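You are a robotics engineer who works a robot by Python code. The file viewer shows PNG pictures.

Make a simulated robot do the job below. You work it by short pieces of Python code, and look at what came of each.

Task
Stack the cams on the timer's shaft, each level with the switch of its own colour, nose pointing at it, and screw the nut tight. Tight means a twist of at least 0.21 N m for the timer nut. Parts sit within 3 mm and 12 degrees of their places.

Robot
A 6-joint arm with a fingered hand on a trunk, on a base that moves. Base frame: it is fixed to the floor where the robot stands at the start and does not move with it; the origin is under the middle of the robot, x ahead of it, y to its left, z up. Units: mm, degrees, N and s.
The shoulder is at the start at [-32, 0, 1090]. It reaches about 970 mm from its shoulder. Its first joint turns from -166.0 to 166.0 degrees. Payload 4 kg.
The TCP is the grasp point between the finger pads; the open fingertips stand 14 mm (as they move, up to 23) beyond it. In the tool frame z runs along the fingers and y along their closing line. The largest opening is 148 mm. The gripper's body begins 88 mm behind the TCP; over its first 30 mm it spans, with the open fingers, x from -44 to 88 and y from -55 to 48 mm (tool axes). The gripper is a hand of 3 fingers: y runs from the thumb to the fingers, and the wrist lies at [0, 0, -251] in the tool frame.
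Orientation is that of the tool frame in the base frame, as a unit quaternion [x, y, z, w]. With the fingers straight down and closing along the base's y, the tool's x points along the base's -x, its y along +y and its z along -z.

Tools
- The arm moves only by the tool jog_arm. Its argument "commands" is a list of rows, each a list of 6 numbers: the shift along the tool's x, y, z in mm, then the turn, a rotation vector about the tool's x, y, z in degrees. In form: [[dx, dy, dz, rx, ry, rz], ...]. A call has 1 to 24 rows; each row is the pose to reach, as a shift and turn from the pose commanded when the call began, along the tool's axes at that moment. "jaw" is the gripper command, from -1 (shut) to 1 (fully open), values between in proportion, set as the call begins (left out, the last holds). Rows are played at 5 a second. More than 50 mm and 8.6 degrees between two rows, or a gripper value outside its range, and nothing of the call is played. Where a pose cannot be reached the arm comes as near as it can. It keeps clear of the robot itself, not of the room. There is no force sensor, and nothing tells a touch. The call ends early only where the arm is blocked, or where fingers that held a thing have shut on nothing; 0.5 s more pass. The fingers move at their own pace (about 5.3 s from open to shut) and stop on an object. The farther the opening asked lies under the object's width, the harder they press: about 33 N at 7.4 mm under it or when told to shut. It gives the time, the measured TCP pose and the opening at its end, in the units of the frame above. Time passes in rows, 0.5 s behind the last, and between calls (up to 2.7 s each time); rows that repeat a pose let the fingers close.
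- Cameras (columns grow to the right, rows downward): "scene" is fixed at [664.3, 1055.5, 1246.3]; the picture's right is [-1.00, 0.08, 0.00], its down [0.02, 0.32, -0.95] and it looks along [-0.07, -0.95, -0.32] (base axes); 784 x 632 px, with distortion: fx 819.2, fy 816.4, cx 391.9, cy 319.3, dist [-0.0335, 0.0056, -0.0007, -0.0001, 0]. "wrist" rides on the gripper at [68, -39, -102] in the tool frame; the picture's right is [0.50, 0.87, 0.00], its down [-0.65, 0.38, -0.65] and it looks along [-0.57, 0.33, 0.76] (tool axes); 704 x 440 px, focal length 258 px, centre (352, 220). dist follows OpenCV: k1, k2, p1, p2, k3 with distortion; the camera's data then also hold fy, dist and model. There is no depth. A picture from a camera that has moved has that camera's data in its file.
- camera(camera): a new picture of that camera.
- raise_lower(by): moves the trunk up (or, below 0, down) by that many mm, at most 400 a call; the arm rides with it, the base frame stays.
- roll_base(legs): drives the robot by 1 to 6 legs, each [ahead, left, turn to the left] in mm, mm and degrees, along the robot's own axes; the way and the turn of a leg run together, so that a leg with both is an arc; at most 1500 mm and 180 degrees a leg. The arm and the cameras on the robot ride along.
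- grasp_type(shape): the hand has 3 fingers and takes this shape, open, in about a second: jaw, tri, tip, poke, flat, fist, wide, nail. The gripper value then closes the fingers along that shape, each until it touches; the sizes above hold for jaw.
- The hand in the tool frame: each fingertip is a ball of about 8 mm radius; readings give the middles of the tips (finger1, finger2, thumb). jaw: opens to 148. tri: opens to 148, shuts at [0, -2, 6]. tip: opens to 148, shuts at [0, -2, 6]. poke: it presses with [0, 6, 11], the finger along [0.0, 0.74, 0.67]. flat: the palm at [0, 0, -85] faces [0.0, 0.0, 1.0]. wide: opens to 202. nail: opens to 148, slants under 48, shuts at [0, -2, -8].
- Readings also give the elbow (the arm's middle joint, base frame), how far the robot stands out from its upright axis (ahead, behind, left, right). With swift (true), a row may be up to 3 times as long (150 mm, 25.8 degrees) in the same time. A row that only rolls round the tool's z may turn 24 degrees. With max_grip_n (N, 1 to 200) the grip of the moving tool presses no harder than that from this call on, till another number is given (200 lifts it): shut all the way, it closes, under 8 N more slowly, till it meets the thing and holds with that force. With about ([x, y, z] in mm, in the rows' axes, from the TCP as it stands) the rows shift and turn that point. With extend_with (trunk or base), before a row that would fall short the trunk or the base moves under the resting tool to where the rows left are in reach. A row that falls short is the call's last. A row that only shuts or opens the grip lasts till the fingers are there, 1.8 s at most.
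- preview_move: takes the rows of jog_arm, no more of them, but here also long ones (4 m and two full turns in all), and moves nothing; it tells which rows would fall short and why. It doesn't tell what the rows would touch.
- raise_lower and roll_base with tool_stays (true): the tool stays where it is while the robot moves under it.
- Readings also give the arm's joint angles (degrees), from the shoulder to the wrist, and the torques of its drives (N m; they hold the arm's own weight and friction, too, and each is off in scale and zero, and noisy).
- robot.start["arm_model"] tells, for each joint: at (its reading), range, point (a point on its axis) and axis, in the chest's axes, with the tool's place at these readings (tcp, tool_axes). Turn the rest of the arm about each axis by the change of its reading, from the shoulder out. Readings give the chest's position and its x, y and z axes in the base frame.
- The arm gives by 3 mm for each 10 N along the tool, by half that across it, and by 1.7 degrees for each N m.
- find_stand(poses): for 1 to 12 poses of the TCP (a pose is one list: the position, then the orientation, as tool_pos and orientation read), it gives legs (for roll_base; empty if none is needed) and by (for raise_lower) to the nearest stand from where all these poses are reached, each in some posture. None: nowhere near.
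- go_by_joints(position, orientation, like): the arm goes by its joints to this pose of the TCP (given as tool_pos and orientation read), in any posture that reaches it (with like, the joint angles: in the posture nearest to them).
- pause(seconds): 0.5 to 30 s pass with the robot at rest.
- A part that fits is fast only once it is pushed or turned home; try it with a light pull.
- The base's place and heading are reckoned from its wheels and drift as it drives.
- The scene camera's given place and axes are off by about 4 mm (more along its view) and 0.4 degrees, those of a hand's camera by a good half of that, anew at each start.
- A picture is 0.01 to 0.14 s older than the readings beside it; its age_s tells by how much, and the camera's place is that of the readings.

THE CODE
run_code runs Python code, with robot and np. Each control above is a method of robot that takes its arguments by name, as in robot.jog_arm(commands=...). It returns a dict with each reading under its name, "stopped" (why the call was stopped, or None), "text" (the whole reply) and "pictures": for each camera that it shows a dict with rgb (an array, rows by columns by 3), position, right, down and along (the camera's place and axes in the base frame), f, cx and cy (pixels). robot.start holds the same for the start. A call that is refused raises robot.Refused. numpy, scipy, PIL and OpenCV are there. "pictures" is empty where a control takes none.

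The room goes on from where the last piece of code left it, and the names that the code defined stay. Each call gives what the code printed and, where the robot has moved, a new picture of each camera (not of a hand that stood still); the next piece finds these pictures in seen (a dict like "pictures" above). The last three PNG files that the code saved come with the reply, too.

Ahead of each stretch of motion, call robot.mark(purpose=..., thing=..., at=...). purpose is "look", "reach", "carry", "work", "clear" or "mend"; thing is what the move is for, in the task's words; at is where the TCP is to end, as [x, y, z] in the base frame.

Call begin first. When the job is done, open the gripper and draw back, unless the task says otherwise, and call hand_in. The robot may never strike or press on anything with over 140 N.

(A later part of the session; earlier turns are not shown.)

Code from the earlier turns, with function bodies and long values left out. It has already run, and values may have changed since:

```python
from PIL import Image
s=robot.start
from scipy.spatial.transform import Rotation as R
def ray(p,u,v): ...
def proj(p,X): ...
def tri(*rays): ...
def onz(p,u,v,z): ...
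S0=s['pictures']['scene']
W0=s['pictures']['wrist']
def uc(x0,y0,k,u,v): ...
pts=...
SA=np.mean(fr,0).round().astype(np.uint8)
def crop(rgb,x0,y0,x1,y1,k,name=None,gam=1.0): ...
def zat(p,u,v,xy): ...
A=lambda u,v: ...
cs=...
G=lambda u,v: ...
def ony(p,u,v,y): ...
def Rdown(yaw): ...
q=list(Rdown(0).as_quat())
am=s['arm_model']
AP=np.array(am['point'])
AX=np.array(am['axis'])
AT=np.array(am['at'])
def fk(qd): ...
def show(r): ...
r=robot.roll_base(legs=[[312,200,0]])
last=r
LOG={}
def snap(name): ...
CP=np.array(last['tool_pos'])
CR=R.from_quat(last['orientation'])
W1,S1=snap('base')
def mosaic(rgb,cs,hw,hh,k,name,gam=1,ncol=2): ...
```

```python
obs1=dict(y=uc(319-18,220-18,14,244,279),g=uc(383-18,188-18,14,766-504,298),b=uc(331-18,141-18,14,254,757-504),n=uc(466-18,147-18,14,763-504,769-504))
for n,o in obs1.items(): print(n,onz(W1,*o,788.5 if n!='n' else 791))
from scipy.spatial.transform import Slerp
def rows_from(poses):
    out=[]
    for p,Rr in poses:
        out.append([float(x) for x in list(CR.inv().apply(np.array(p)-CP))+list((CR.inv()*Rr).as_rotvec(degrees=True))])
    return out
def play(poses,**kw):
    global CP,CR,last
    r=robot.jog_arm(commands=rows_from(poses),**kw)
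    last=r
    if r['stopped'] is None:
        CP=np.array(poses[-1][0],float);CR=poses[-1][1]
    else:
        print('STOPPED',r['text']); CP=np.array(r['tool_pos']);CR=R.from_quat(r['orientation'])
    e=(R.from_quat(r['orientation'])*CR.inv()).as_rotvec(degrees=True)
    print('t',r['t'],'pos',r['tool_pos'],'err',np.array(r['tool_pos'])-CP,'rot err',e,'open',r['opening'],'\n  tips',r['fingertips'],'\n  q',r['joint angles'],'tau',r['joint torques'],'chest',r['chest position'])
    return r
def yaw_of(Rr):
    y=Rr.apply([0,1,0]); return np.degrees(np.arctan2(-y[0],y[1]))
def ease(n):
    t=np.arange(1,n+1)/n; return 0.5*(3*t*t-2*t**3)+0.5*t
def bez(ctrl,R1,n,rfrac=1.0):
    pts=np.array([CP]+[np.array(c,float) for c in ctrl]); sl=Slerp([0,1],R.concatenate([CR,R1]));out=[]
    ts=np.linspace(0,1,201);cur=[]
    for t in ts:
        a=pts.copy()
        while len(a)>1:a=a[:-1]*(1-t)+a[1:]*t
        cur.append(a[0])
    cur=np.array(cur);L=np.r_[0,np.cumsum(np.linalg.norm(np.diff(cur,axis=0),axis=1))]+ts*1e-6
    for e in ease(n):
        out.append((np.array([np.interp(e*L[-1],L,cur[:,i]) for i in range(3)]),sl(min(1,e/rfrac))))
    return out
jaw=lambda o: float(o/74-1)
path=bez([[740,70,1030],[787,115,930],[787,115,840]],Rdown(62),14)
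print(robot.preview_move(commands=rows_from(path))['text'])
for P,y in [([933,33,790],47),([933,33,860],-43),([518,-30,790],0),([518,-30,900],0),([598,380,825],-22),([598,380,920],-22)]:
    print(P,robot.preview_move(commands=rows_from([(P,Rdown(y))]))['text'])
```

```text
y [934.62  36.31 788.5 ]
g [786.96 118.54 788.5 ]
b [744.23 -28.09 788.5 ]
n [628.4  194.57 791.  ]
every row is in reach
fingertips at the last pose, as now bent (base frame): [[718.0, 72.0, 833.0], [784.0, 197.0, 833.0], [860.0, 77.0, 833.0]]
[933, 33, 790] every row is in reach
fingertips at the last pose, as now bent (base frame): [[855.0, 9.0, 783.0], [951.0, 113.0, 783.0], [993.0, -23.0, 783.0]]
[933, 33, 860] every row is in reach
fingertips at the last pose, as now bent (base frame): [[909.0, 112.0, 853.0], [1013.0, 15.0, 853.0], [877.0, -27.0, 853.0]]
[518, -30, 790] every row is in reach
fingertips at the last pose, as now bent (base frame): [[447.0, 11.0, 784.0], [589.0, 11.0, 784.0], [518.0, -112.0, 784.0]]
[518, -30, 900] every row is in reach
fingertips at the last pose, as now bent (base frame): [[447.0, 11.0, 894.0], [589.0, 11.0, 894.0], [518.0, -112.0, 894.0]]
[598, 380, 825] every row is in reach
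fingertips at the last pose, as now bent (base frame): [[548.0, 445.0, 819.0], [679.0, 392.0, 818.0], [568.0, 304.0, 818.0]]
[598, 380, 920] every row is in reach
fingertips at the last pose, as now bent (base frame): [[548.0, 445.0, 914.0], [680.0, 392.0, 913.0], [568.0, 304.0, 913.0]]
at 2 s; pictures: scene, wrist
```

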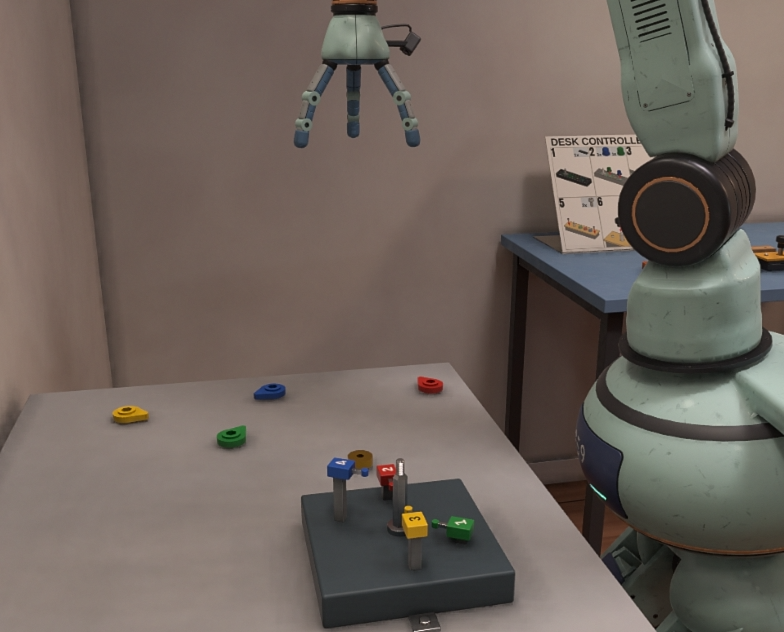

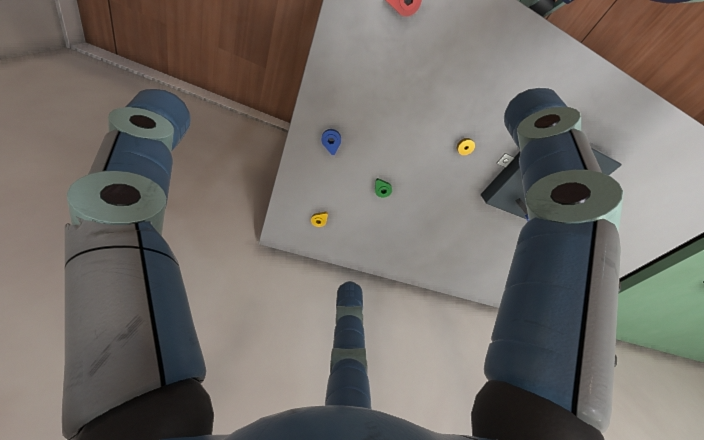

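```python
robot.mark(purpose='reach',thing='green cam',at=[787,117,830])
path=bez([[740,70,1030],[787,117,930],[787,117,830]],Rdown(63),14)
r=play(path,jaw=jaw(56))
W,S=snap('g_hover')
print(CR.inv().apply(W['position']-CP))
crop(W['rgb'],200,60,500,320,4,'a.png')
crop(S['rgb'],170,290,300,460,6,'b.png',0.7)
```

```text
t 5.7 pos [785.6, 116.2, 830.2] err [-1.4 -0.8  0.2] rot err [ 0.02  0.41 -0.07] open 55.9 
  tips [[30.3, 18.0, 6.1], [-30.7, 18.7, 6.5], [0.2, -36.2, 5.7]] 
  q [9.7, 34.5, 0.0, 100.0, 2.3, 36.8, -164.1] tau [1.24, -14.38, 0.01, -6.44, 0.08, -0.25, -0.07] chest [244.7, 202.0, 1094.3]
[  67.01  -38.97 -100.  ]
at 6 s; pictures: scene, wrist, a.png, b.png
```

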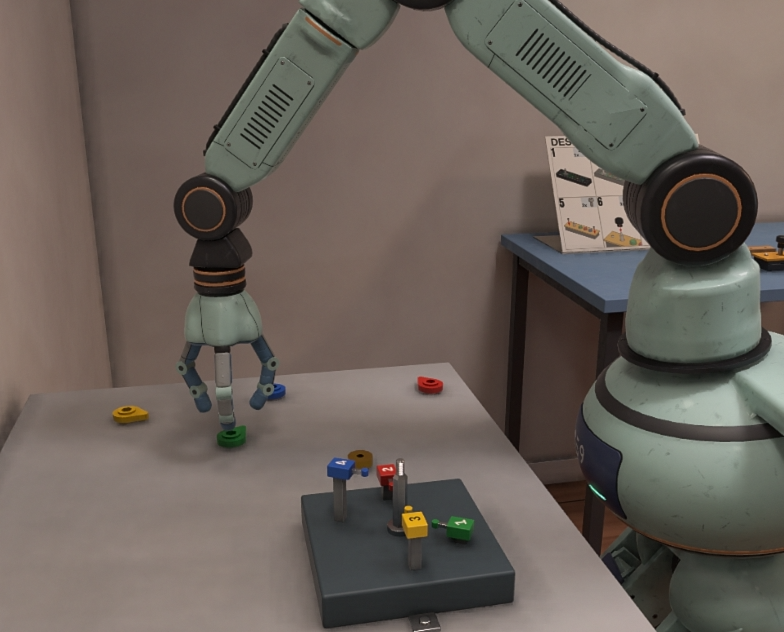

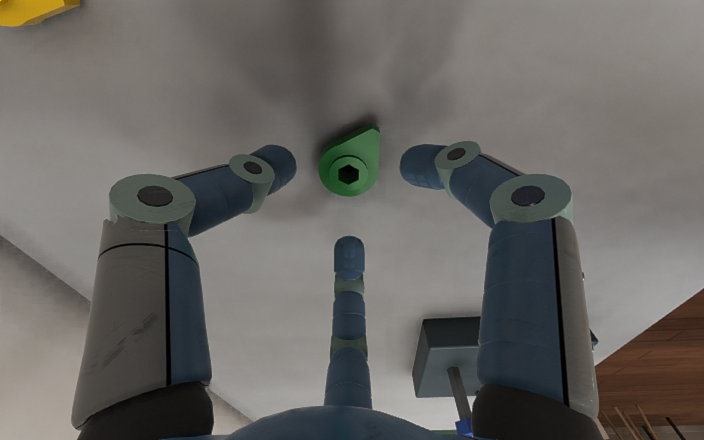

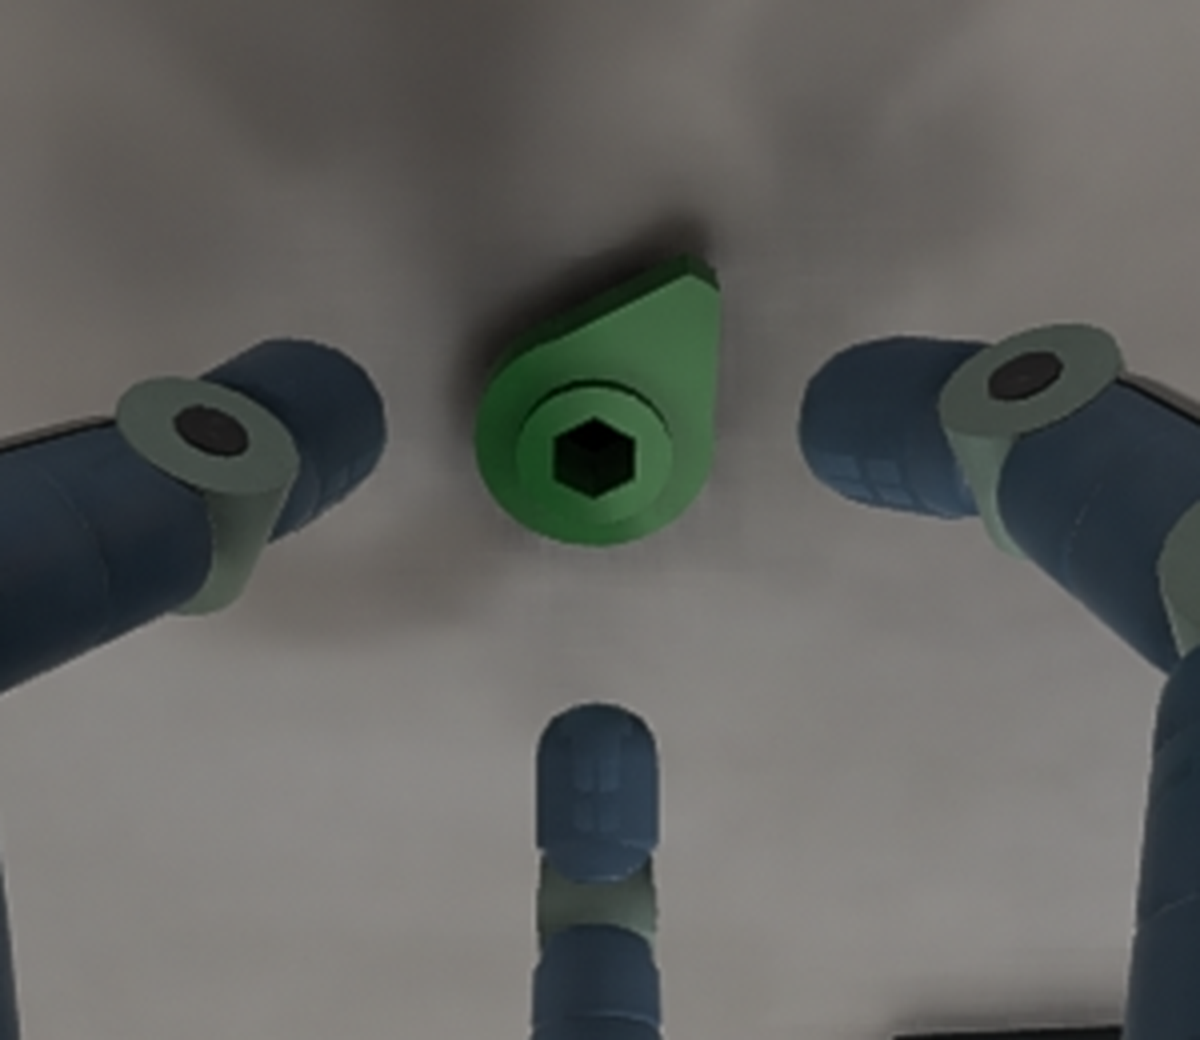

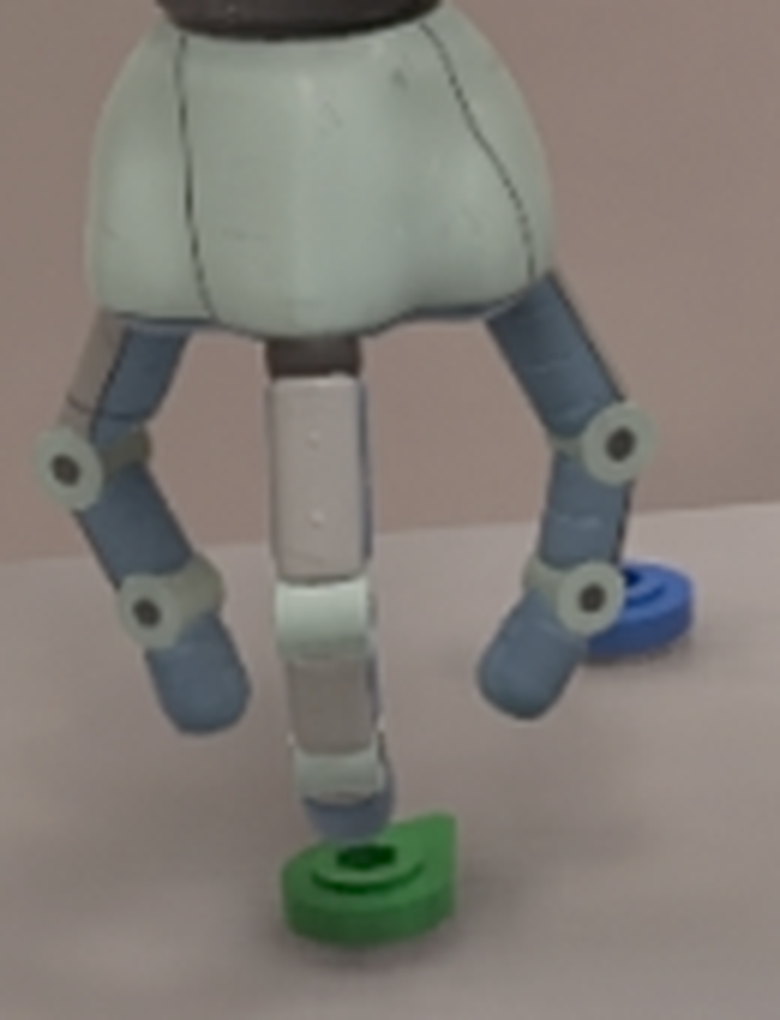

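```python
from scipy.ndimage import map_coordinates, gaussian_filter
from scipy.optimize import least_squares
from PIL import ImageDraw
def rz(a): a=np.radians(a);return np.array([[np.cos(a),-np.sin(a),0],[np.sin(a),np.cos(a),0],[0,0,1]])
def seg(a,b,n,m=0.15):
    a=np.array(a,float);b=np.array(b,float);t=np.linspace(m,1-m,n)[:,None];return a+(b-a)*t,np.tile((b-a)/np.linalg.norm(b-a),(n,1))
def arc(r,z,a0,a1,n):
    a=np.radians(np.linspace(a0,a1,n));return np.c_[r*np.cos(a),r*np.sin(a),np.full(n,z)],np.c_[-np.sin(a),np.cos(a),np.zeros(n)]
def cat(L): return np.vstack([l[0] for l in L]),np.vstack([l[1] for l in L])
def outline(D,z):
    Rr,N,w=D['R'],D['N'],D['w'];a=np.degrees(np.arctan2(w,N)+np.arccos(Rr/np.hypot(N,w)));c,s_=Rr*np.cos(np.radians(a)),Rr*np.sin(np.radians(a))
    return cat([arc(Rr,z,a,360-a,40),seg([c,-s_,z],[N,-w,z],12,.08),seg([N,-w,z],[N,w,z],3,.3),seg([N,w,z],[c,s_,z],12,.08)])
def hexa(af,z,n=4):
    rr=af/np.sqrt(3);V=[[rr*np.cos(np.radians(30+60*i)),rr*np.sin(np.radians(30+60*i)),z] for i in range(7)]
    return cat([seg(V[i],V[i+1],n,.25) for i in range(6)])
def cam_curves(D):  # origin: centre of the bottom face, x to the nose
    return dict(top=outline(D,D['t']),bot=outline(D,0),hub=arc(D['rh'],D['H'],0,350,36),hubfoot=arc(D['rh'],D['t'],0,350,36),hex=hexa(D['af'],D['H']))
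def overlay(p,sets,box,k,name,gam=0.7):
    x0,y0,x1,y1=[int(b) for b in box];x0=max(x0,0);y0=max(y0,0);x1=min(x1,p['rgb'].shape[1]);y1=min(y1,p['rgb'].shape[0]);im=crop(p['rgb'],x0,y0,x1,y1,k,None,gam);d=ImageDraw.Draw(im)
    for uv,col in sets:
        for u,v in uv:
            x=(u-x0+.5)*k;y=(v-y0+.5)*k;d.ellipse([x-1.5,y-1.5,x+1.5,y+1.5],fill=col)
    if name: im.save(name)
    return im
def find_edges(p,X,T,rng=2.0):
    uv=proj(p,X);t=proj(p,X+0.1*T)-uv;t/=np.linalg.norm(t,axis=1)[:,None];n=np.c_[t[:,1],-t[:,0]]
    ss=np.arange(-rng-1,rng+1.01,0.125);Q=uv[:,None,:]+ss[None,:,None]*n[:,None,:]
    if 'sm' not in p: p['sm']=[gaussian_filter(p['rgb'][:,:,c].astype(float),0.6) for c in range(3)]
    pr=np.stack([map_coordinates(p['sm'][c],[Q[...,1],Q[...,0]],order=3,mode='nearest') for c in range(3)],-1)
    g=np.linalg.norm(pr[:,8:]-pr[:,:-8],axis=-1);sm=ss[4:-4];i=g.argmax(1);ok=(i>1)&(i<g.shape[1]-2);i=np.clip(i,1,g.shape[1]-2);a=np.arange(len(i))
    den=g[a,i-1]-2*g[a,i]+g[a,i+1];off=sm[i]+0.125*np.clip(0.5*(g[a,i-1]-g[a,i+1])/np.where(den==0,-1,den),-1,1)
    return uv+off[:,None]*n,n,g[a,i]*ok
D=dict(R=18,N=30,w=2.7,t=9.5,H=13,rh=11.5,af=12.5)
Wg=LOG['g_hover']['W']
B=lambda u,v: uc(200,60,4,u,v)
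print(tri(ray(Wg,*B(594,458)),ray(W1,*obs1['g'])))
for z in (786,788.5,791):
    H=onz(Wg,*B(594,458),z);a=onz(Wg,*B(689,273),z-3.5);b=onz(Wg,*B(719,292),z-3.5);T=(a+b)/2
    print(H,np.linalg.norm((T-H)[:2]),np.degrees(np.arctan2(T[1]-H[1],T[0]-H[0])),np.linalg.norm(a-b),np.linalg.norm(onz(Wg,*B(475,440),z-3.5)-onz(Wg,*B(715,440),z-3.5)),np.linalg.norm(onz(Wg,*B(553,458),z)-onz(Wg,*B(636,458),z)))
H=onz(Wg,*B(594,458),788.5)
cv=cam_curves(D);P0=H-[0,0,13]
overlay(Wg,[(proj(Wg,P0+cv[k][0]@rz(-118).T),c) for k,c in zip(cv,['red','white','yellow','cyan','magenta'])],(300,110,400,210),10,'a.png')
TP=np.array(last['tool_pos']);TR=R.from_quat(last['orientation'])
tips=TP+TR.apply(last['fingertips'])
def sph(p,c,r,n=24):
    d=c-p['position'];d/=np.linalg.norm(d);a=np.cross(d,[0,0,1]);a/=np.linalg.norm(a);b=np.cross(d,a);t=np.linspace(0,2*np.pi,n,endpoint=False)[:,None]
    return c+r*(np.cos(t)*a+np.sin(t)*b)
overlay(Wg,[(proj(Wg,sph(Wg,t,8)),'red') for t in tips],(230,120,470,290),5,'b.png')
Sg=LOG['g_hover']['S']
overlay(Sg,[(proj(Sg,sph(Sg,t,8)),'red') for t in tips],(180,370,290,455),10,'c.png')
print(TR.inv().apply(Wg['position']-TP))
```

```text
(array([788.04, 121.06, 788.42]), [2.3, 2.3])
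[788.42 125.12 786.  ] 31.564020068744778 -118.0239412013446 5.3361645160016655 38.789776553135695 13.26737933619118
[788.47 123.63 788.5 ] 30.998501504147768 -118.05647301127199 5.245721049628772 38.13232271325202 13.037042889382425
[788.52 122.15 791.  ] 30.43299330431886 -118.09021384955636 5.155277583255792 37.47486887336836 12.806706442573441
[ 65.92 -39.28 -99.86]
at 6 s; pictures: a.png, b.png, c.png
```

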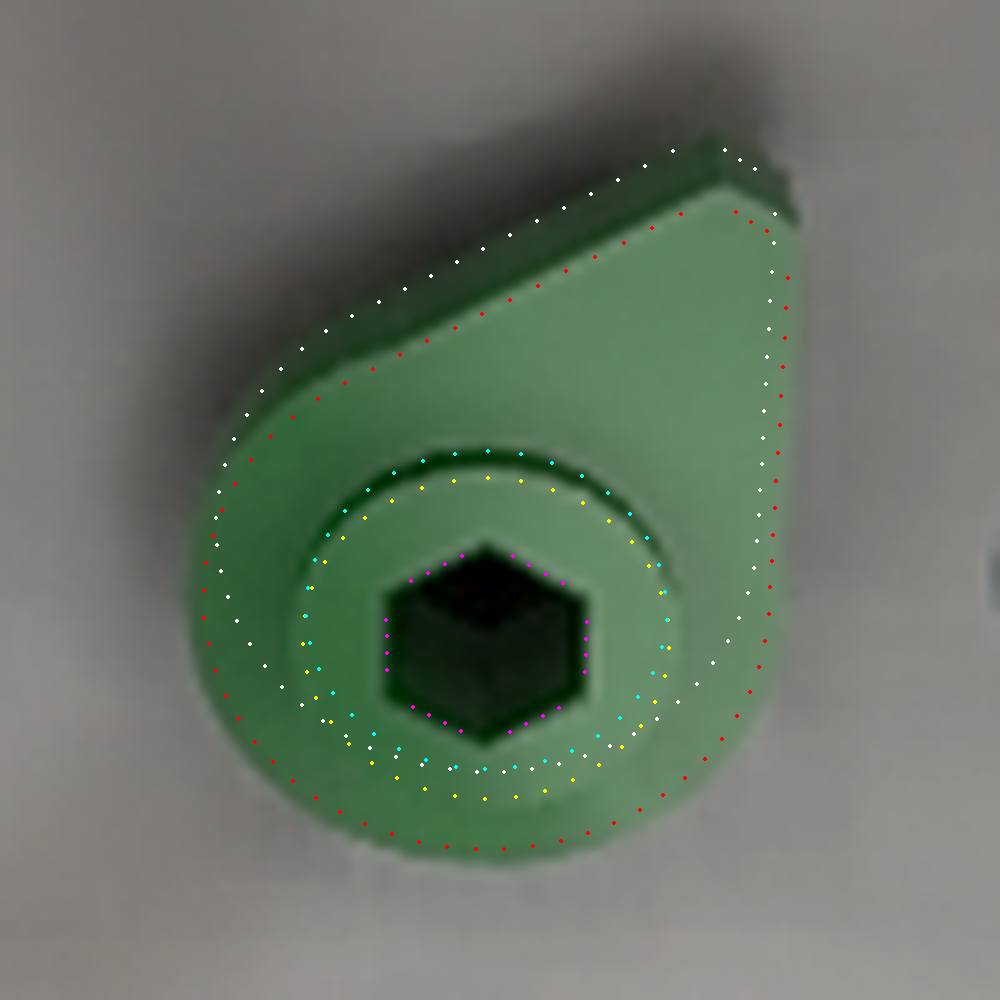

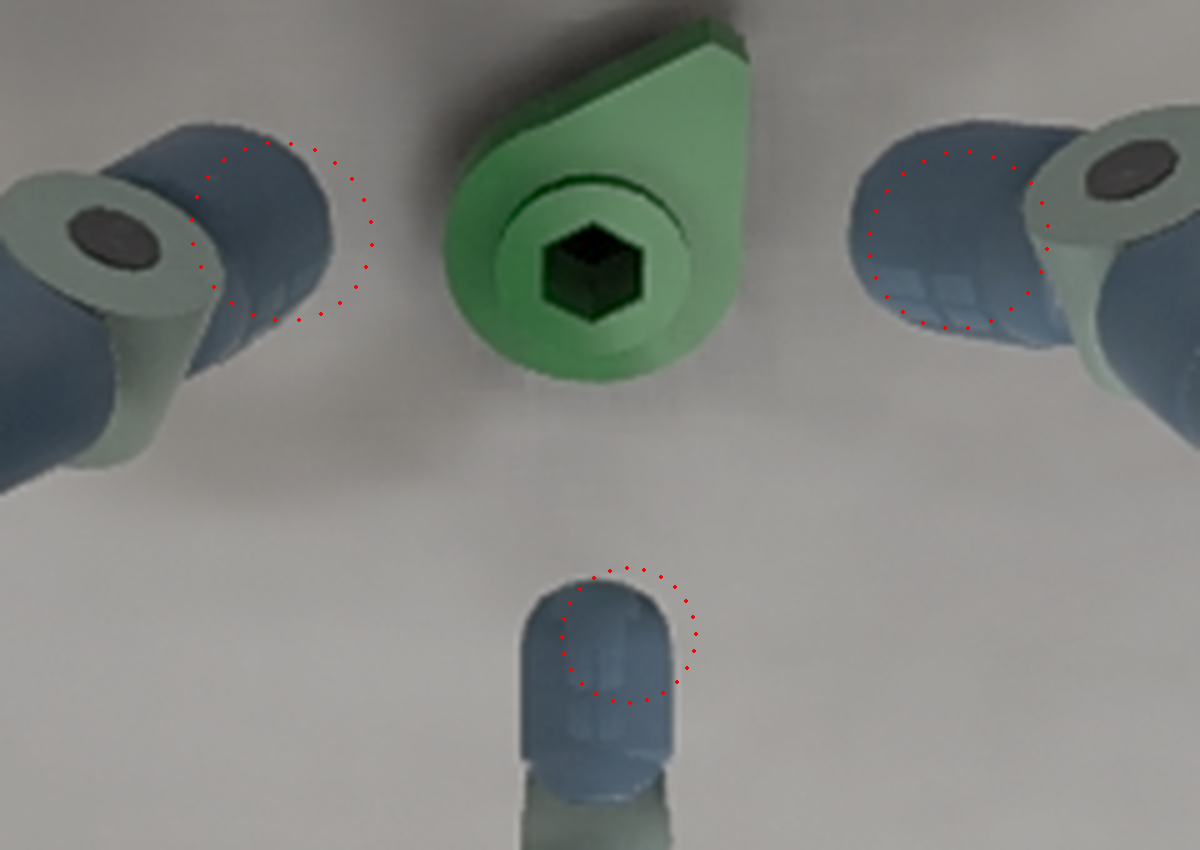

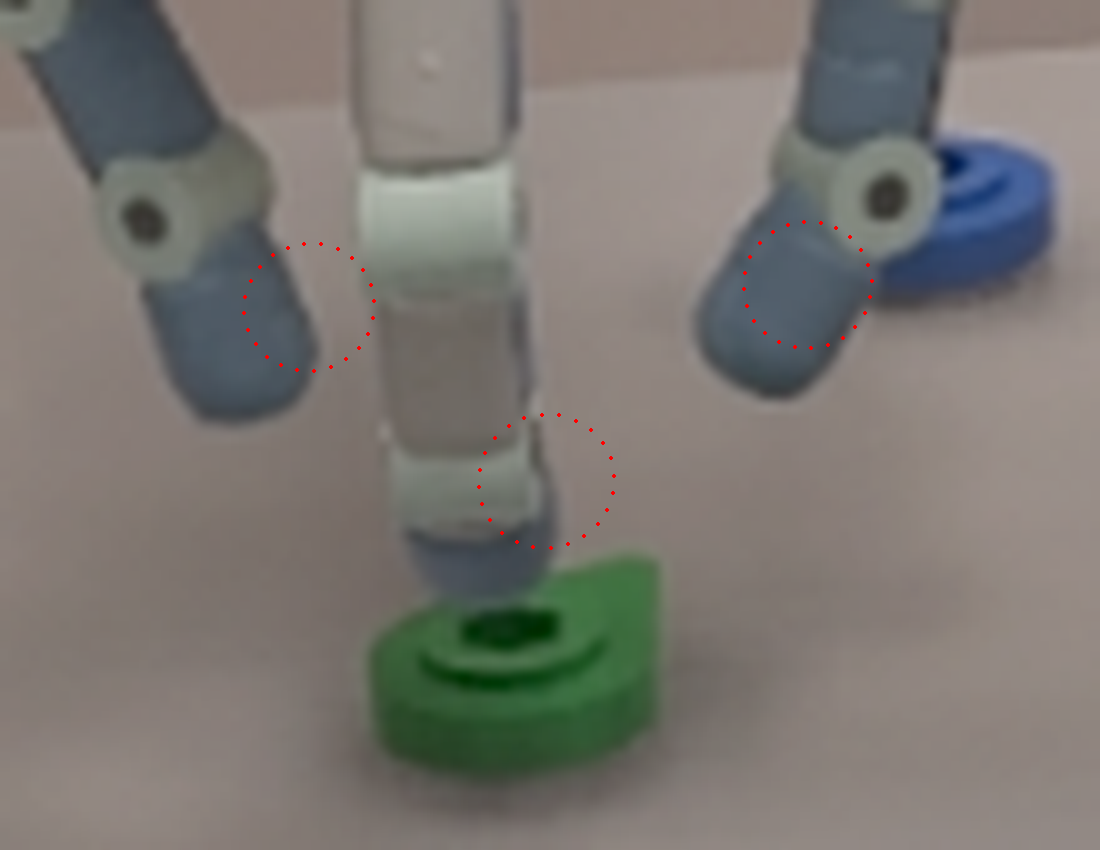

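```python
from scipy import ndimage as ndi
def blob(p,u,v,rad):
    g=p['rgb'][:,:,1].astype(float);k=6
    xs=np.arange(u-rad,u+rad,1/k);ys=np.arange(v-rad,v+rad,1/k);YY,XX=np.meshgrid(ys,xs,indexing='ij')
    a=map_coordinates(g,[YY,XX],order=1);rr=np.hypot(XX-u,YY-v)
    lo=np.median(a[rr<rad*.2]);hi=np.percentile(a[rr<rad],70)
    lab,_=ndi.label(a<(lo+hi)/2);l=lab[len(ys)//2,len(xs)//2];m=ndi.binary_fill_holes(lab==l)
    return np.array([XX[m].mean(),YY[m].mean()]),m.sum()/k/k
S0a=dict(S0);S0a['rgb']=SA
F={}
for nm,p,L,rad in [('W1',W1,dict(td=(143,121),tm=(120,194),f1d=(547,121),f1m=(570,194)),dict(d=17,m=25)),('Wg',Wg,dict(td=(253,167),tm=(154,195),f1d=(456,153),f1m=(527,195)),dict(d=13,m=21)),
  ('S0',S0a,dict(f2m=uc(480,0,8,302,725),f2d=uc(480,0,8,248,898),f1m=uc(480,0,8,848,725),f1d=uc(480,0,8,898,898)),dict(d=4,m=4.5)),
  ('S1',S1,dict(f2m=(314,98.5),f2d=(306.5,124.5),f1m=(400.5,98.5),f1d=(408,124.5)),dict(d=4.5,m=5)),
  ('Sg',Sg,dict(tm=uc(170,290,6,65,468),td=uc(170,290,6,146,612),f1m=uc(170,290,6,620,442),f1d=uc(170,290,6,591,598)),dict(d=4.5,m=5))]:
    for k,(u,v) in L.items():
        c,a=blob(p,u,v,rad[k[-1]]);c,a=blob(p,*c,rad[k[-1]]);F[nm,k]=c;print(nm,k,c,a)
overlay(S1,[([F['S1',k] for k in ['f2m','f2d','f1m','f1d']],'red')],(285,50,430,155),9,'a.png')
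overlay(W1,[([F['W1',k] for k in ['tm','td','f1m','f1d']],'red')],(50,70,650,420),2,'b.png')
# centre line of finger 2
for p,vs in [(W1,[295,313,335,355,380,398]),(Wg,[250,262,286,305,325,365,390])]:
    for v in vs:
        row=p['rgb'][v-1:v+2,315:385].astype(float).mean(0);g=np.linalg.norm(np.diff(row,axis=0),axis=1);x=np.arange(len(g))+315.5
        e=[]
        for sl in (slice(0,28),slice(42,69)):
            i=g[sl].argmax()+sl.start;w=g[max(i-1,0):i+2];e.append((w*x[max(i-1,0):i+2]).sum()/w.sum())
        print(v,np.round(e,2),np.mean(e).round(2))
for W_,r_ in [(W0,s),(W1,LOG['base']['r']),(Wg,LOG['g_hover']['r'])]:
    TR=R.from_quat(r_['orientation']);print(TR.inv().apply(W_['position']-r_['tool_pos']),TR.inv().apply([W_['right'],W_['down'],W_['along']]).round(4).tolist())
    p_,M_=fk(r_['joint angles']);Cm=np.array(r_['chest axes']).T;print('  fk',Cm@p_+r_['chest position'],r_['tool_pos'])
```

```text
W1 td [142.25 121.34] 259.63888888888886
W1 tm [119.98 194.46] 705.5833333333334
W1 f1d [546.55 120.78] 246.61111111111111
W1 f1m [569.63 193.1 ] 678.3888888888889
Wg td [252.45 167.41] 174.5
Wg tm [154.66 195.92] 589.3333333333334
Wg f1d [455.74 153.62] 168.22222222222223
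Wg f1m [527.31 195.54] 540.5277777777777
S0 f2m [517.46  90.37] 11.25
S0 f2d [510.57 112.08] 8.13888888888889
S0 f1m [585.72  90.36] 14.777777777777779
S0 f1d [591.93 111.95] 11.444444444444445
S1 f2m [314.03  98.11] 20.0
S1 f2d [306.46 124.52] 16.11111111111111
S1 f1m [398.57  97.83] 20.0
S1 f1d [406.85 123.81] 17.0
Sg tm [180.54 367.84] 17.63888888888889
Sg td [194.   391.65] 15.25
Sg f1m [272.91 363.6 ] 19.72222222222222
Sg f1d [268.23 389.27] 15.805555555555555
295 [336.64 362.14] 349.39
313 [335.74 361.94] 348.84
335 [333.74 363.84] 348.79
355 [330.65 365.45] 348.05
380 [327.77 368.17] 347.97
398 [325.16 370.19] 347.68
250 [333.62 363.92] 348.77
262 [333.61 364.22] 348.92
286 [333.67 363.78] 348.72
305 [332.78 364.31] 348.54
325 [331.82 365.19] 348.5
365 [328.52 367.4 ] 347.96
390 [324.82 370.33] 347.57
[  69.3   -39.4  -101.98] [[0.5, 0.8661, 0.0022], [-0.6546, 0.3796, -0.6536], [-0.5669, 0.3254, 0.7568]]
  fk [ 315.21 -257.03 1140.45] [315.2, -257.3, 1139.9]
[  68.74  -39.59 -100.44] [[0.4987, 0.8668, -0.0006], [-0.6567, 0.3773, -0.653], [-0.5658, 0.3261, 0.7574]]
  fk [ 621.28  -54.89 1140.45] [621.1, -54.6, 1140.8]
[ 65.92 -39.28 -99.86] [[0.5004, 0.8658, 0.0007], [-0.6554, 0.3794, -0.653], [-0.5655, 0.3264, 0.7573]]
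  fk [787.27 117.4  828.69] [785.6, 116.2, 830.2]
at 6 s; pictures: a.png, b.png
```

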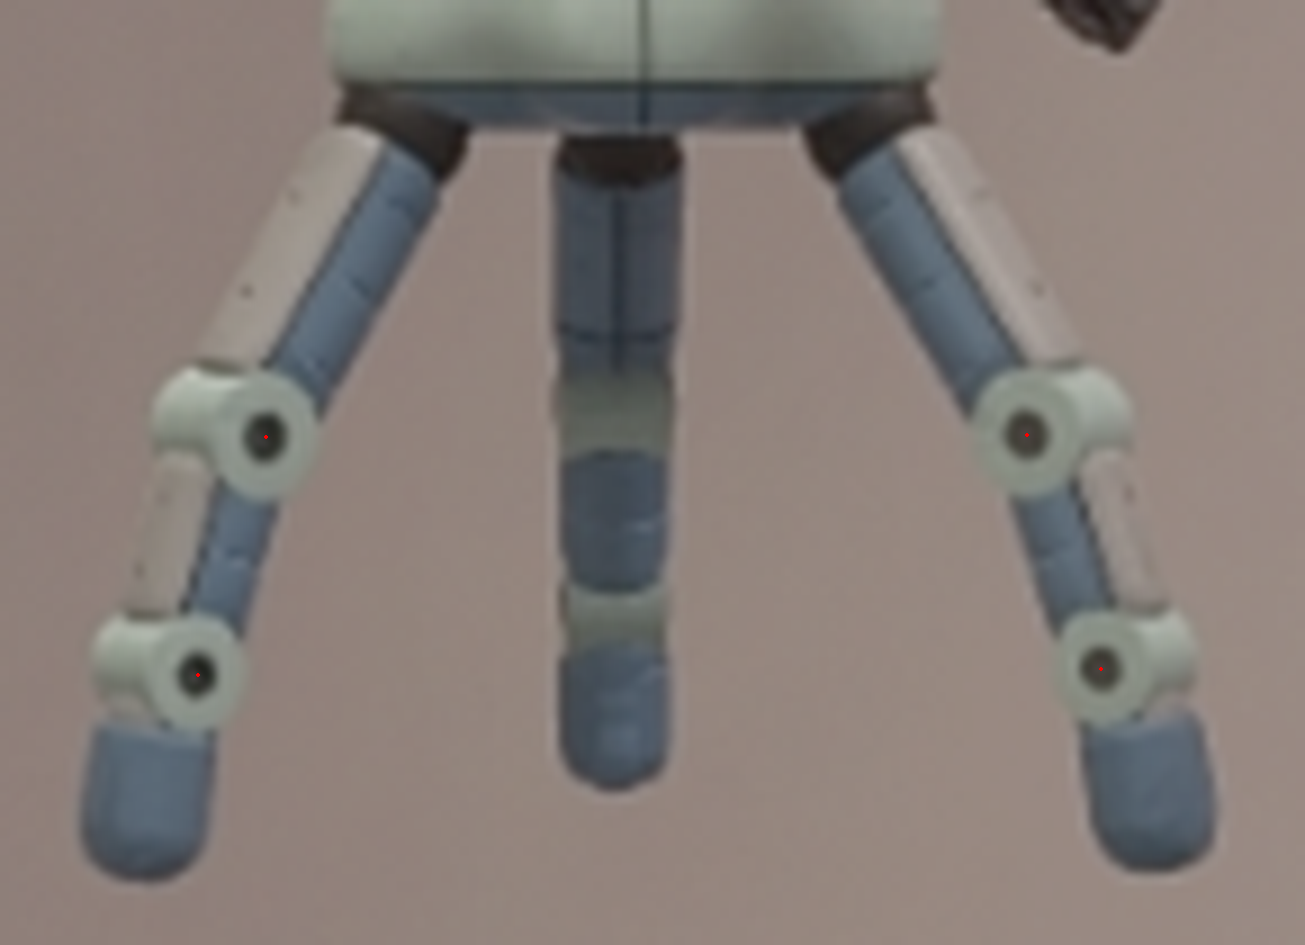

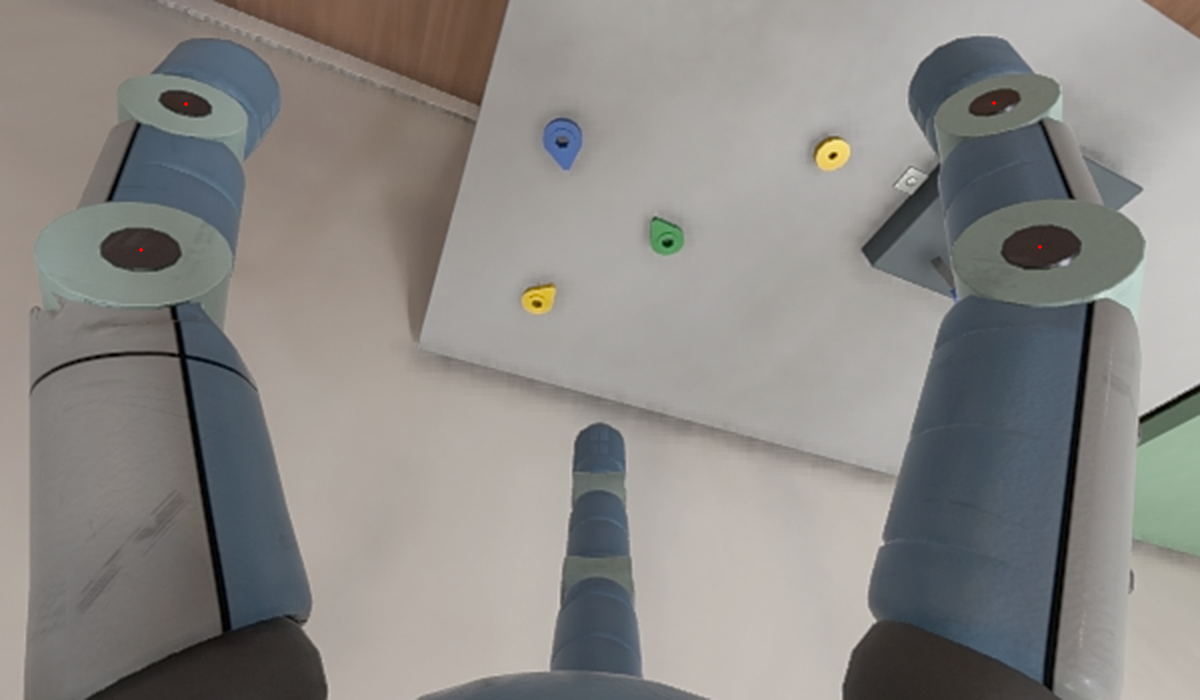

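```python
crop(W1['rgb'],470,135,630,225,8,'a.png',0.7)
crop(Wg['rgb'],400,305,500,440,8,'b.png',0.6)
crop(Wg['rgb'],0,0,100,50,8,'c.png',0.7)
```

```text
at 6 s; pictures: a.png, b.png, c.png
```

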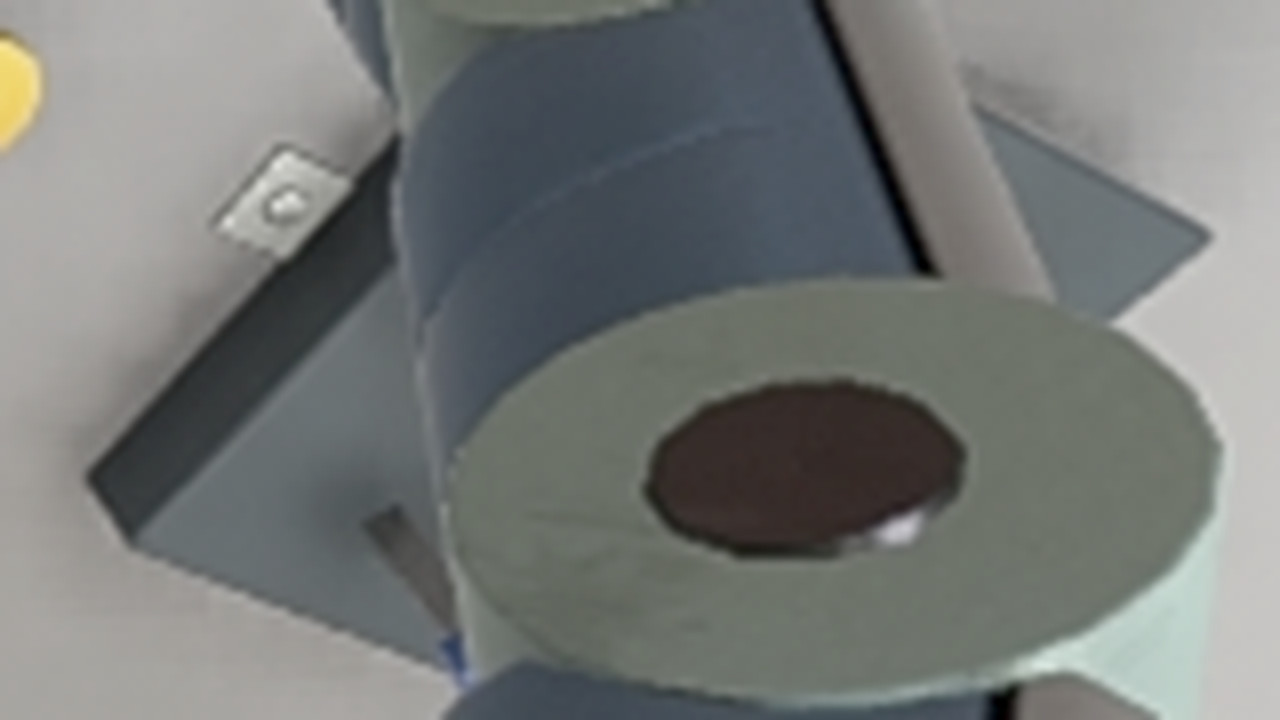

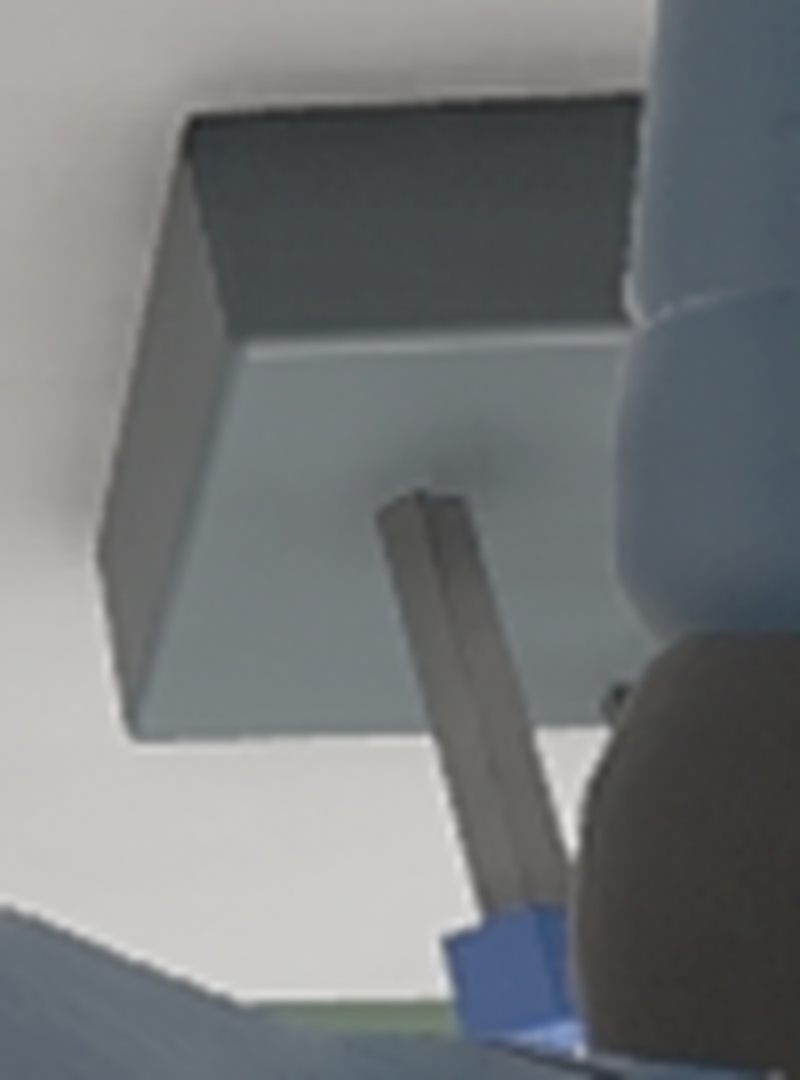

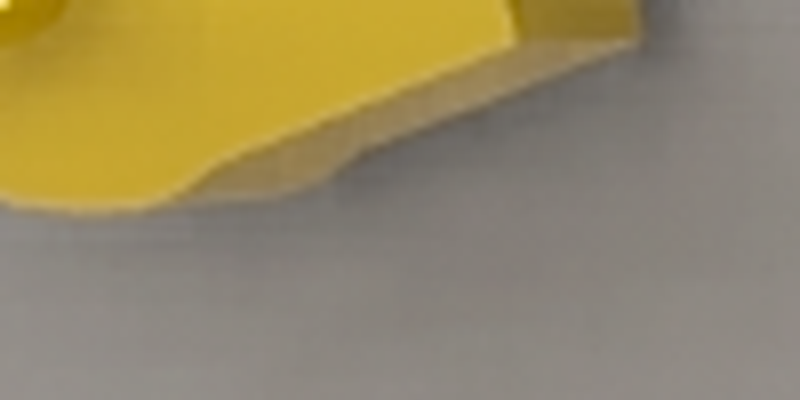

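```python
def outline(D,z):
    Rr,N,w,a=D['R'],D['N'],D['w'],D['a'];c,s_=Rr*np.cos(np.radians(a)),Rr*np.sin(np.radians(a))
    return cat([arc(Rr,z,a+3,357-a,40),seg([c,-s_,z],[N,-w,z],12,.08),seg([N,-w,z],[N,w,z],3,.3),seg([N,w,z],[c,s_,z],12,.08)])
DK=['R','N','w','a','t','H','rh','af']
MN=np.array([[0.5,0.8660,0],[-0.6547,0.378,-0.6547],[-0.5669,0.3273,0.7559]]);MN=R.from_matrix(MN.T);MP=np.array([68,-39.26,-101.7])
def tool_prior(W_,r_):
    Rc=R.from_matrix(np.array([W_['right'],W_['down'],W_['along']]).T)*MN.inv();pc=W_['position']-Rc.apply(MP)
    Rr=R.concatenate([Rc,R.from_quat(r_['orientation'])]).mean()
    p_,M_=fk(r_['joint angles']);pf=np.array(r_['chest axes']).T@p_+r_['chest position']
    return (pc+np.array(r_['tool_pos'])+pf)/3,Rr
LOG['start']=dict(W=dict(W0),S=S0a,r=s)
TPR={k:tool_prior(v['W'],v['r']) for k,v in LOG.items()}
def rv(x): return R.from_rotvec(x,degrees=True)
def toolpose(P,k):
    p,Rr=TPR[k];d=P['T_'+k];p=p+d[:3];Rr=rv(d[3:])*Rr
    if k=='start':
        o=P['odo'];Z=rv([0,0,o[2]]);p=Z.apply(p)+[o[0],o[1],0];Rr=Z*Rr
    return p,Rr
def mkcam(base,pos,Rc):
    M=Rc.as_matrix();c=dict(base);c.update(position=pos,right=M[:,0],down=M[:,1],along=M[:,2]);return c
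SR=R.from_matrix(np.array([S0['right'],S0['down'],S0['along']]).T)
def scam(P,k='start'): return mkcam(LOG[k]['S'],S0['position']+P['sc'][:3],rv(P['sc'][3:])*SR)
def tcam(P,k='start'): return mkcam(LOG[k]['W'],MP+P['wm'][:3],rv(P['wm'][3:])*MN)
def wcam(P,k):
    p,Rr=toolpose(P,k);return mkcam(LOG[k]['W'],p+Rr.apply(MP+P['wm'][:3]),Rr*rv(P['wm'][3:])*MN)
P=dict(sc=np.zeros(6),wm=np.zeros(6),odo=np.zeros(3),zt=np.array([780.]),D=np.array([18,30,2.6,47,9.5,12.5,11.5,12.5]),
 g=np.array([788,119,-118.]),y=np.array([934,37,167.]),b=np.array([745,-27,34.4]),r=np.array([519,-28,-62.4]),nut=np.array([629,196,13.]),
 tim=np.array([599,383,7.6,84,32.5]),k148=np.array([62,-45,10,74,-12,9.]),k56=np.array([60,-45,42,-12,60,-45,46,-12.]))
for k in LOG: P['T_'+k]=np.zeros(6)
Dd=lambda P: dict(zip(DK,P['D']))
def tcorner(P,sx,sy,top):
    t=P['tim'];return np.array([t[0],t[1],P['zt'][0]+top*t[4]])+rz(t[2])@[sx*t[3],sy*t[3],0]
hole=lambda P,n: np.r_[P[n][:2],P['zt'][0]+(P['D'][5] if n!='nut' else P['nut'][2])]
def disc(ang,r_,z,w): return rz(ang)@[r_,w,z]
PO=[] # (view, snapshot, fn, uv, sigma)
for n,((x,y),h,t) in cs.items(): PO.append(('S','start',lambda P,n=n:hole(P,n),uc(x-25,y-18,14,*h),.25))
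PO.append(('S','start',lambda P:hole(P,'nut'),A(322,85),.25))
for n,o in obs1.items(): PO.append(('W','base',lambda P,n=n:hole(P,'nut' if n=='n' else n),o,.25))
for n,k in dict(r='red',b='blue',g='green',nut='nut').items(): PO.append(('W','start',lambda P,n=n:hole(P,n),pts[k][1],.3))
PO.append(('W','g_hover',lambda P:hole(P,'g'),B(594,458),.3))
for v,k,c,uv in [('S','start',(-1,-1,1),uc(290,430,5,850,241)),('S','start',(1,-1,1),uc(290,430,5,58,326)),('S','start',(1,1,1),uc(290,430,5,168,834)),('S','start',(-1,1,1),uc(290,430,5,1125,706)),('S','start',(1,1,0),uc(290,430,5,170,993)),
  ('W','start',(-1,-1,1),uc(300,180,5,962,438)),('W','start',(1,-1,1),uc(300,180,5,768,601)),('W','base',(1,-1,1),uc(470,135,8,130,546)),('W','base',(1,-1,0),uc(470,135,8,84,482)),('W','base',(-1,1,1),uc(470,135,8,1216,236)),
  ('W','g_hover',(1,-1,1),uc(400,305,8,234,343)),('W','g_hover',(1,-1,0),uc(400,305,8,186,114)),('W','g_hover',(1,1,1),uc(400,305,8,128,744)),('W','g_hover',(1,1,0),uc(400,305,8,96,556))]:
    PO.append((v,k,lambda P,c=c:tcorner(P,*c),uv,.5))
def inb(P,k,X): p,Rr=toolpose(P,k);return p+Rr.apply(X)
for j,o in (('m',0),('d',3)):
    PO.append(('T','base',lambda P,o=o:disc(-90,*P['k148'][o:o+3]),F['W1','t'+j],.8))
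    PO.append(('T','base',lambda P,o=o:disc(30,*P['k148'][o:o+2],-P['k148'][o+2]),F['W1','f1'+j]+[.3,.3],.8))
    for k,nm in (('start','S0'),('base','S1')):
        PO.append(('S',k,lambda P,o=o,k=k:inb(P,k,disc(30,*P['k148'][o:o+3])),F[nm,'f1'+j],.25))
        PO.append(('S',k,lambda P,o=o,k=k:inb(P,k,disc(150,*P['k148'][o:o+2],-P['k148'][o+2])),F[nm,'f2'+j],.25))
    i=0 if j=='m' else 2
    PO.append(('T','base',lambda P,o=o,i=i:disc(-90,*P['k56'][i:i+2],P['k148'][o+2]),F['Wg','t'+j],.5))
    PO.append(('T','base',lambda P,o=o,i=i:disc(30,*P['k56'][4+i:6+i],-P['k148'][o+2]),F['Wg','f1'+j],.5))
    PO.append(('S','g_hover',lambda P,o=o,i=i:inb(P,'g_hover',disc(-90,*P['k56'][i:i+2],-P['k148'][o+2])),F['Sg','t'+j],.25))
    PO.append(('S','g_hover',lambda P,o=o,i=i:inb(P,'g_hover',disc(30,*P['k56'][4+i:6+i],P['k148'][o+2])),F['Sg','f1'+j],.25))
EO={} # name:(view, snapshot, fn->X, uv, normal, sigma)
XR=[]
def getcam(P,v,k,cache):
    key=(v,k if v=='W' else 0)
    if key not in cache: cache[key]=dict(S=scam,W=wcam,T=tcam)[v](P,k)
    return cache[key]
def resid(P):
    ca={};out=[P['sc']/[8,8,4,.4,.4,.6],P['wm']/[2.5,2.5,2.5,.3,.3,.3],P['odo']/[6,6,.5]]
    out+=[P[k]/[.7,.7,.7,.15,.15,.15] for k in P if k.startswith('T_')]
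    for v,k,fn,uv,sg in PO: out.append((proj(getcam(P,v,k,ca),fn(P))[0]-uv)/sg)
    for v,k,fn,uv,n,sg in EO.values(): out.append(((proj(getcam(P,v,k,ca),fn(P))-uv)*n).sum(1)/sg)
    for f in XR: out.append(np.atleast_1d(f(P)))
    return np.concatenate(out)
def solve(keys=None,fun=None):
    global SD
    keys=keys or list(P);fun=fun or resid;ix=np.cumsum([0]+[len(P[k]) for k in keys])
    def un(x): Q=dict(P);Q.update({k:x[ix[i]:ix[i+1]] for i,k in enumerate(keys)});return Q
    o=least_squares(lambda x:fun(un(x)),np.concatenate([P[k] for k in keys]),loss='soft_l1',f_scale=2,x_scale='jac',max_nfev=25,ftol=1e-5)
    P.update(un(o.x));sd=np.sqrt(np.diag(np.linalg.pinv(o.jac.T@o.jac)));SD={k:sd[ix[i]:ix[i+1]] for i,k in enumerate(keys)};print('rms',np.sqrt(np.mean(o.fun**2)).round(3),len(o.fun))
XR.append(lambda P:(P['D']-[18,30,2.6,47,9.5,12.5,11.5,12.5])/[2,2,1,8,1.5,1.5,1,1])
solve()
for k in P: print(k,P[k],SD[k])
```

```text
code14:76: RuntimeWarning: invalid value encountered in sqrt
  P.update(un(o.x));sd=np.sqrt(np.diag(np.linalg.pinv(o.jac.T@o.jac)));SD={k:sd[ix[i]:ix[i+1]] for i,k in enumerate(keys)};print('rms',np.sqrt(np.mean(o.fun**2)).round(3),len(o.fun))
rms 0.462 137
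sc [-1.95 -3.79  1.44 -0.26  0.06 -0.16] [2.54 2.41 2.64 0.1  0.06 0.14]
wm [-1.11  2.49  0.53 -0.26 -0.07  0.02] [0.28 0.28 2.22 0.12 0.08 0.1 ]
odo [ 0.14  0.69 -0.1 ] [1.57 2.59 0.19]
zt [785.02] [2.43]
D [18.   30.    2.6  47.    9.5  12.45 11.5  12.5 ] [2.   2.   1.   8.   1.5  0.63 1.   1.  ]
g [ 786.55  120.35 -218.16] [0.63 0.7  0.  ]
y [931.73  39.19 294.83] [0.89 0.96 0.  ]
b [ 743.74  -24.49 -105.15] [0.65 0.78  nan]
r [519.19 -25.85  16.63] [0.82 1.13 0.  ]
nut [629.92 195.64  13.72] [0.71 0.91 0.57]
tim [600.4  384.01   7.47  84.02  31.67] [0.98 1.17 0.17 0.27 0.47]
k148 [ 66.5  -51.21   8.82  78.28 -19.38   8.38] [0.22 2.23 0.26 0.25 2.24 0.22]
k56 [ 60.76 -47.76  44.25 -18.25  59.35 -47.02  50.78 -14.34] [0.25 2.24 0.24 2.26 0.24 2.24 0.23 2.27]
T_base [-0.19  0.08  0.03 -0.01 -0.05 -0.  ] [0.59 0.63 0.51 0.11 0.09 0.11]
T_g_hover [ 0.21 -0.06 -0.07 -0.08  0.06  0.05] [0.59 0.63 0.64 0.11 0.13 0.11]
T_start [ 0.    0.01  0.   -0.05 -0.02 -0.01] [0.7  0.7  0.55 0.12 0.09 0.14]
at 6 s; pictures: none, as the robot has not moved
```

```python
A0=dict(g=-118,y=167,b=34.4,r=-62.4)
for n in A0: P[n][2]=A0[n]
XR.append(lambda P:np.array([P[n][2]-A0[n] for n in A0])/2.)
P['tipr']=np.array([8.]);XR.append(lambda P:(P['tipr']-8)/.4)
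TB=[('base',150,82,uc(285,50,9,145,881)[1]),('base',30,82,uc(285,50,9,1153,872)[1]),('base',-90,82,uc(285,50,9,613,790)[1]),
('start',150,82,uc(480,0,8,195,1053)[1]),('start',30,82,uc(480,0,8,920,1049)[1]),('start',-90,82,uc(480,0,8,405,997)[1])]
def tipres(P):
    c=scam(P);return np.array([proj(c,inb(P,k,disc(a,r_,6+P['tipr'][0],0)))[0,1]-v for k,a,r_,v in TB])/.3
XR.append(tipres)
def campts(P,pose,key):
    X,T=cam_curves(Dd(P))[key];o,M=pose(P);return o+X@M.T,T@M.T
def add_cam_edges(name,v,k,pose,rng=1.5,sg=.3,mask=None,keys=('top','hex','hub','bot','hubfoot'),ming=4):
    c=dict(S=scam,W=wcam,T=tcam)[v](P,k);o,M=pose(P);sets=[]
    for key in keys:
        X,T=campts(P,pose,key);uv,n,g=find_edges(c,X,T,rng if key in('top','hex') else min(rng,.8));ok=g>ming
        nrm=np.cross(T,M[:,2]);d=c['position']-X;d-=np.outer(d@M[:,2],M[:,2]);face=(nrm*d).sum(1)/np.linalg.norm(d,axis=1)
        if key in('bot','hubfoot'): ok&=face>.7
        if key=='hub' and v=='S': ok&=face>.7
        if key=='hub' and v!='S': ok&=(face>.7)|(face<0)
        if key=='top': ok&=(face>.6)|(face<-.05)
        if mask is not None: ok&=mask(key,X,proj(c,X))
        EO.pop(name+key,None)
        if ok.any(): EO[name+key]=(v,k,lambda P,key=key,ok=ok:campts(P,pose,key)[0][ok],uv[ok],n[ok],sg*(1 if key in('top','hex') else 2))
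        sets+=[(proj(c,X[ok]),'red'),(uv[ok],'white')] if ok.any() else []
    return c,sets
ontable=lambda n:(lambda P:(np.r_[P[n][:2],P['zt'][0]],rz(P[n][2])))
solve()
for it in range(2):
    c,sets=add_cam_edges('gW','W','g_hover',ontable('g'))
    ss=[]
    for n in 'ygbr':
        c2,s2=add_cam_edges(n+'S','S','start',ontable(n),rng=1,sg=.4,keys=('top','bot','hub'));ss+=s2
    for n in 'ygb': add_cam_edges(n+'W1','W','base',ontable(n),rng=1,sg=.6,keys=('top',))
    solve()
for k in P: print(k,P[k],SD[k])
overlay(c,sets,(305,115,395,205),11,'a.png');overlay(c2,ss,(105,375,295,455),8,'b.png')
print(toolpose(P,'g_hover')[0],(toolpose(P,'g_hover')[1]*CR.inv()).as_rotvec(degrees=True))
ct=tcam(P,'g_hover');overlay(ct,[(proj(ct,sph(ct,disc(a,36,6,0),8)),'red') for a in (30,150,-90)],(230,120,470,290),5,'c.png')
```

```text
rms 0.475 148
rms 0.432 623
rms 0.461 678
sc [-1.4  -3.16 -3.96 -0.33  0.07 -0.19] [2.4  2.41 1.43 0.06 0.04 0.13]
wm [-1.05  2.68  4.6  -0.16 -0.08  0.06] [0.27 0.25 0.55 0.1  0.07 0.09]
odo [-0.24  0.62 -0.08] [1.53 2.39 0.19]
zt [779.31] [0.89]
D [17.96 29.4   2.56 47.2  10.44 13.67 11.47 12.03] [0.06 0.13 0.1  1.39 0.16 0.18 0.08 0.09]
g [ 786.61  120.22 -118.2 ] [0.6  0.67 0.22]
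y [931.92  39.   165.73] [0.81 0.81 0.83]
b [743.64 -24.88  34.18] [0.59 0.67 0.75]
r [519.25 -26.43 -62.62] [0.75 0.89 1.37]
nut [629.95 195.26  14.88] [0.69 0.87 0.37]
tim [600.47 383.51   7.44  84.    32.37] [0.95 1.14 0.16 0.26 0.37]
k148 [ 66.52 -47.1    8.81  78.31 -15.26   8.38] [0.21 0.49 0.25 0.24 0.48 0.22]
k56 [ 60.74 -43.66  44.26 -14.13  59.39 -42.9   50.79 -10.2 ] [0.25 0.53 0.24 0.57 0.24 0.53 0.23 0.58]
T_base [-0.2   0.36  0.07 -0.02 -0.06  0.02] [0.57 0.64 0.5  0.1  0.08 0.1 ]
T_g_hover [ 0.21 -0.34 -0.33 -0.2   0.05  0.08] [0.57 0.63 0.65 0.11 0.11 0.11]
T_start [-0.    0.01  0.37 -0.06 -0.02 -0.01] [0.7  0.7  0.52 0.11 0.08 0.14]
tipr [7.88] [0.4]
[786.7 116.8 828.7] [-0.24  0.44  0.03]
at 6 s; pictures: a.png, b.png, c.png
```

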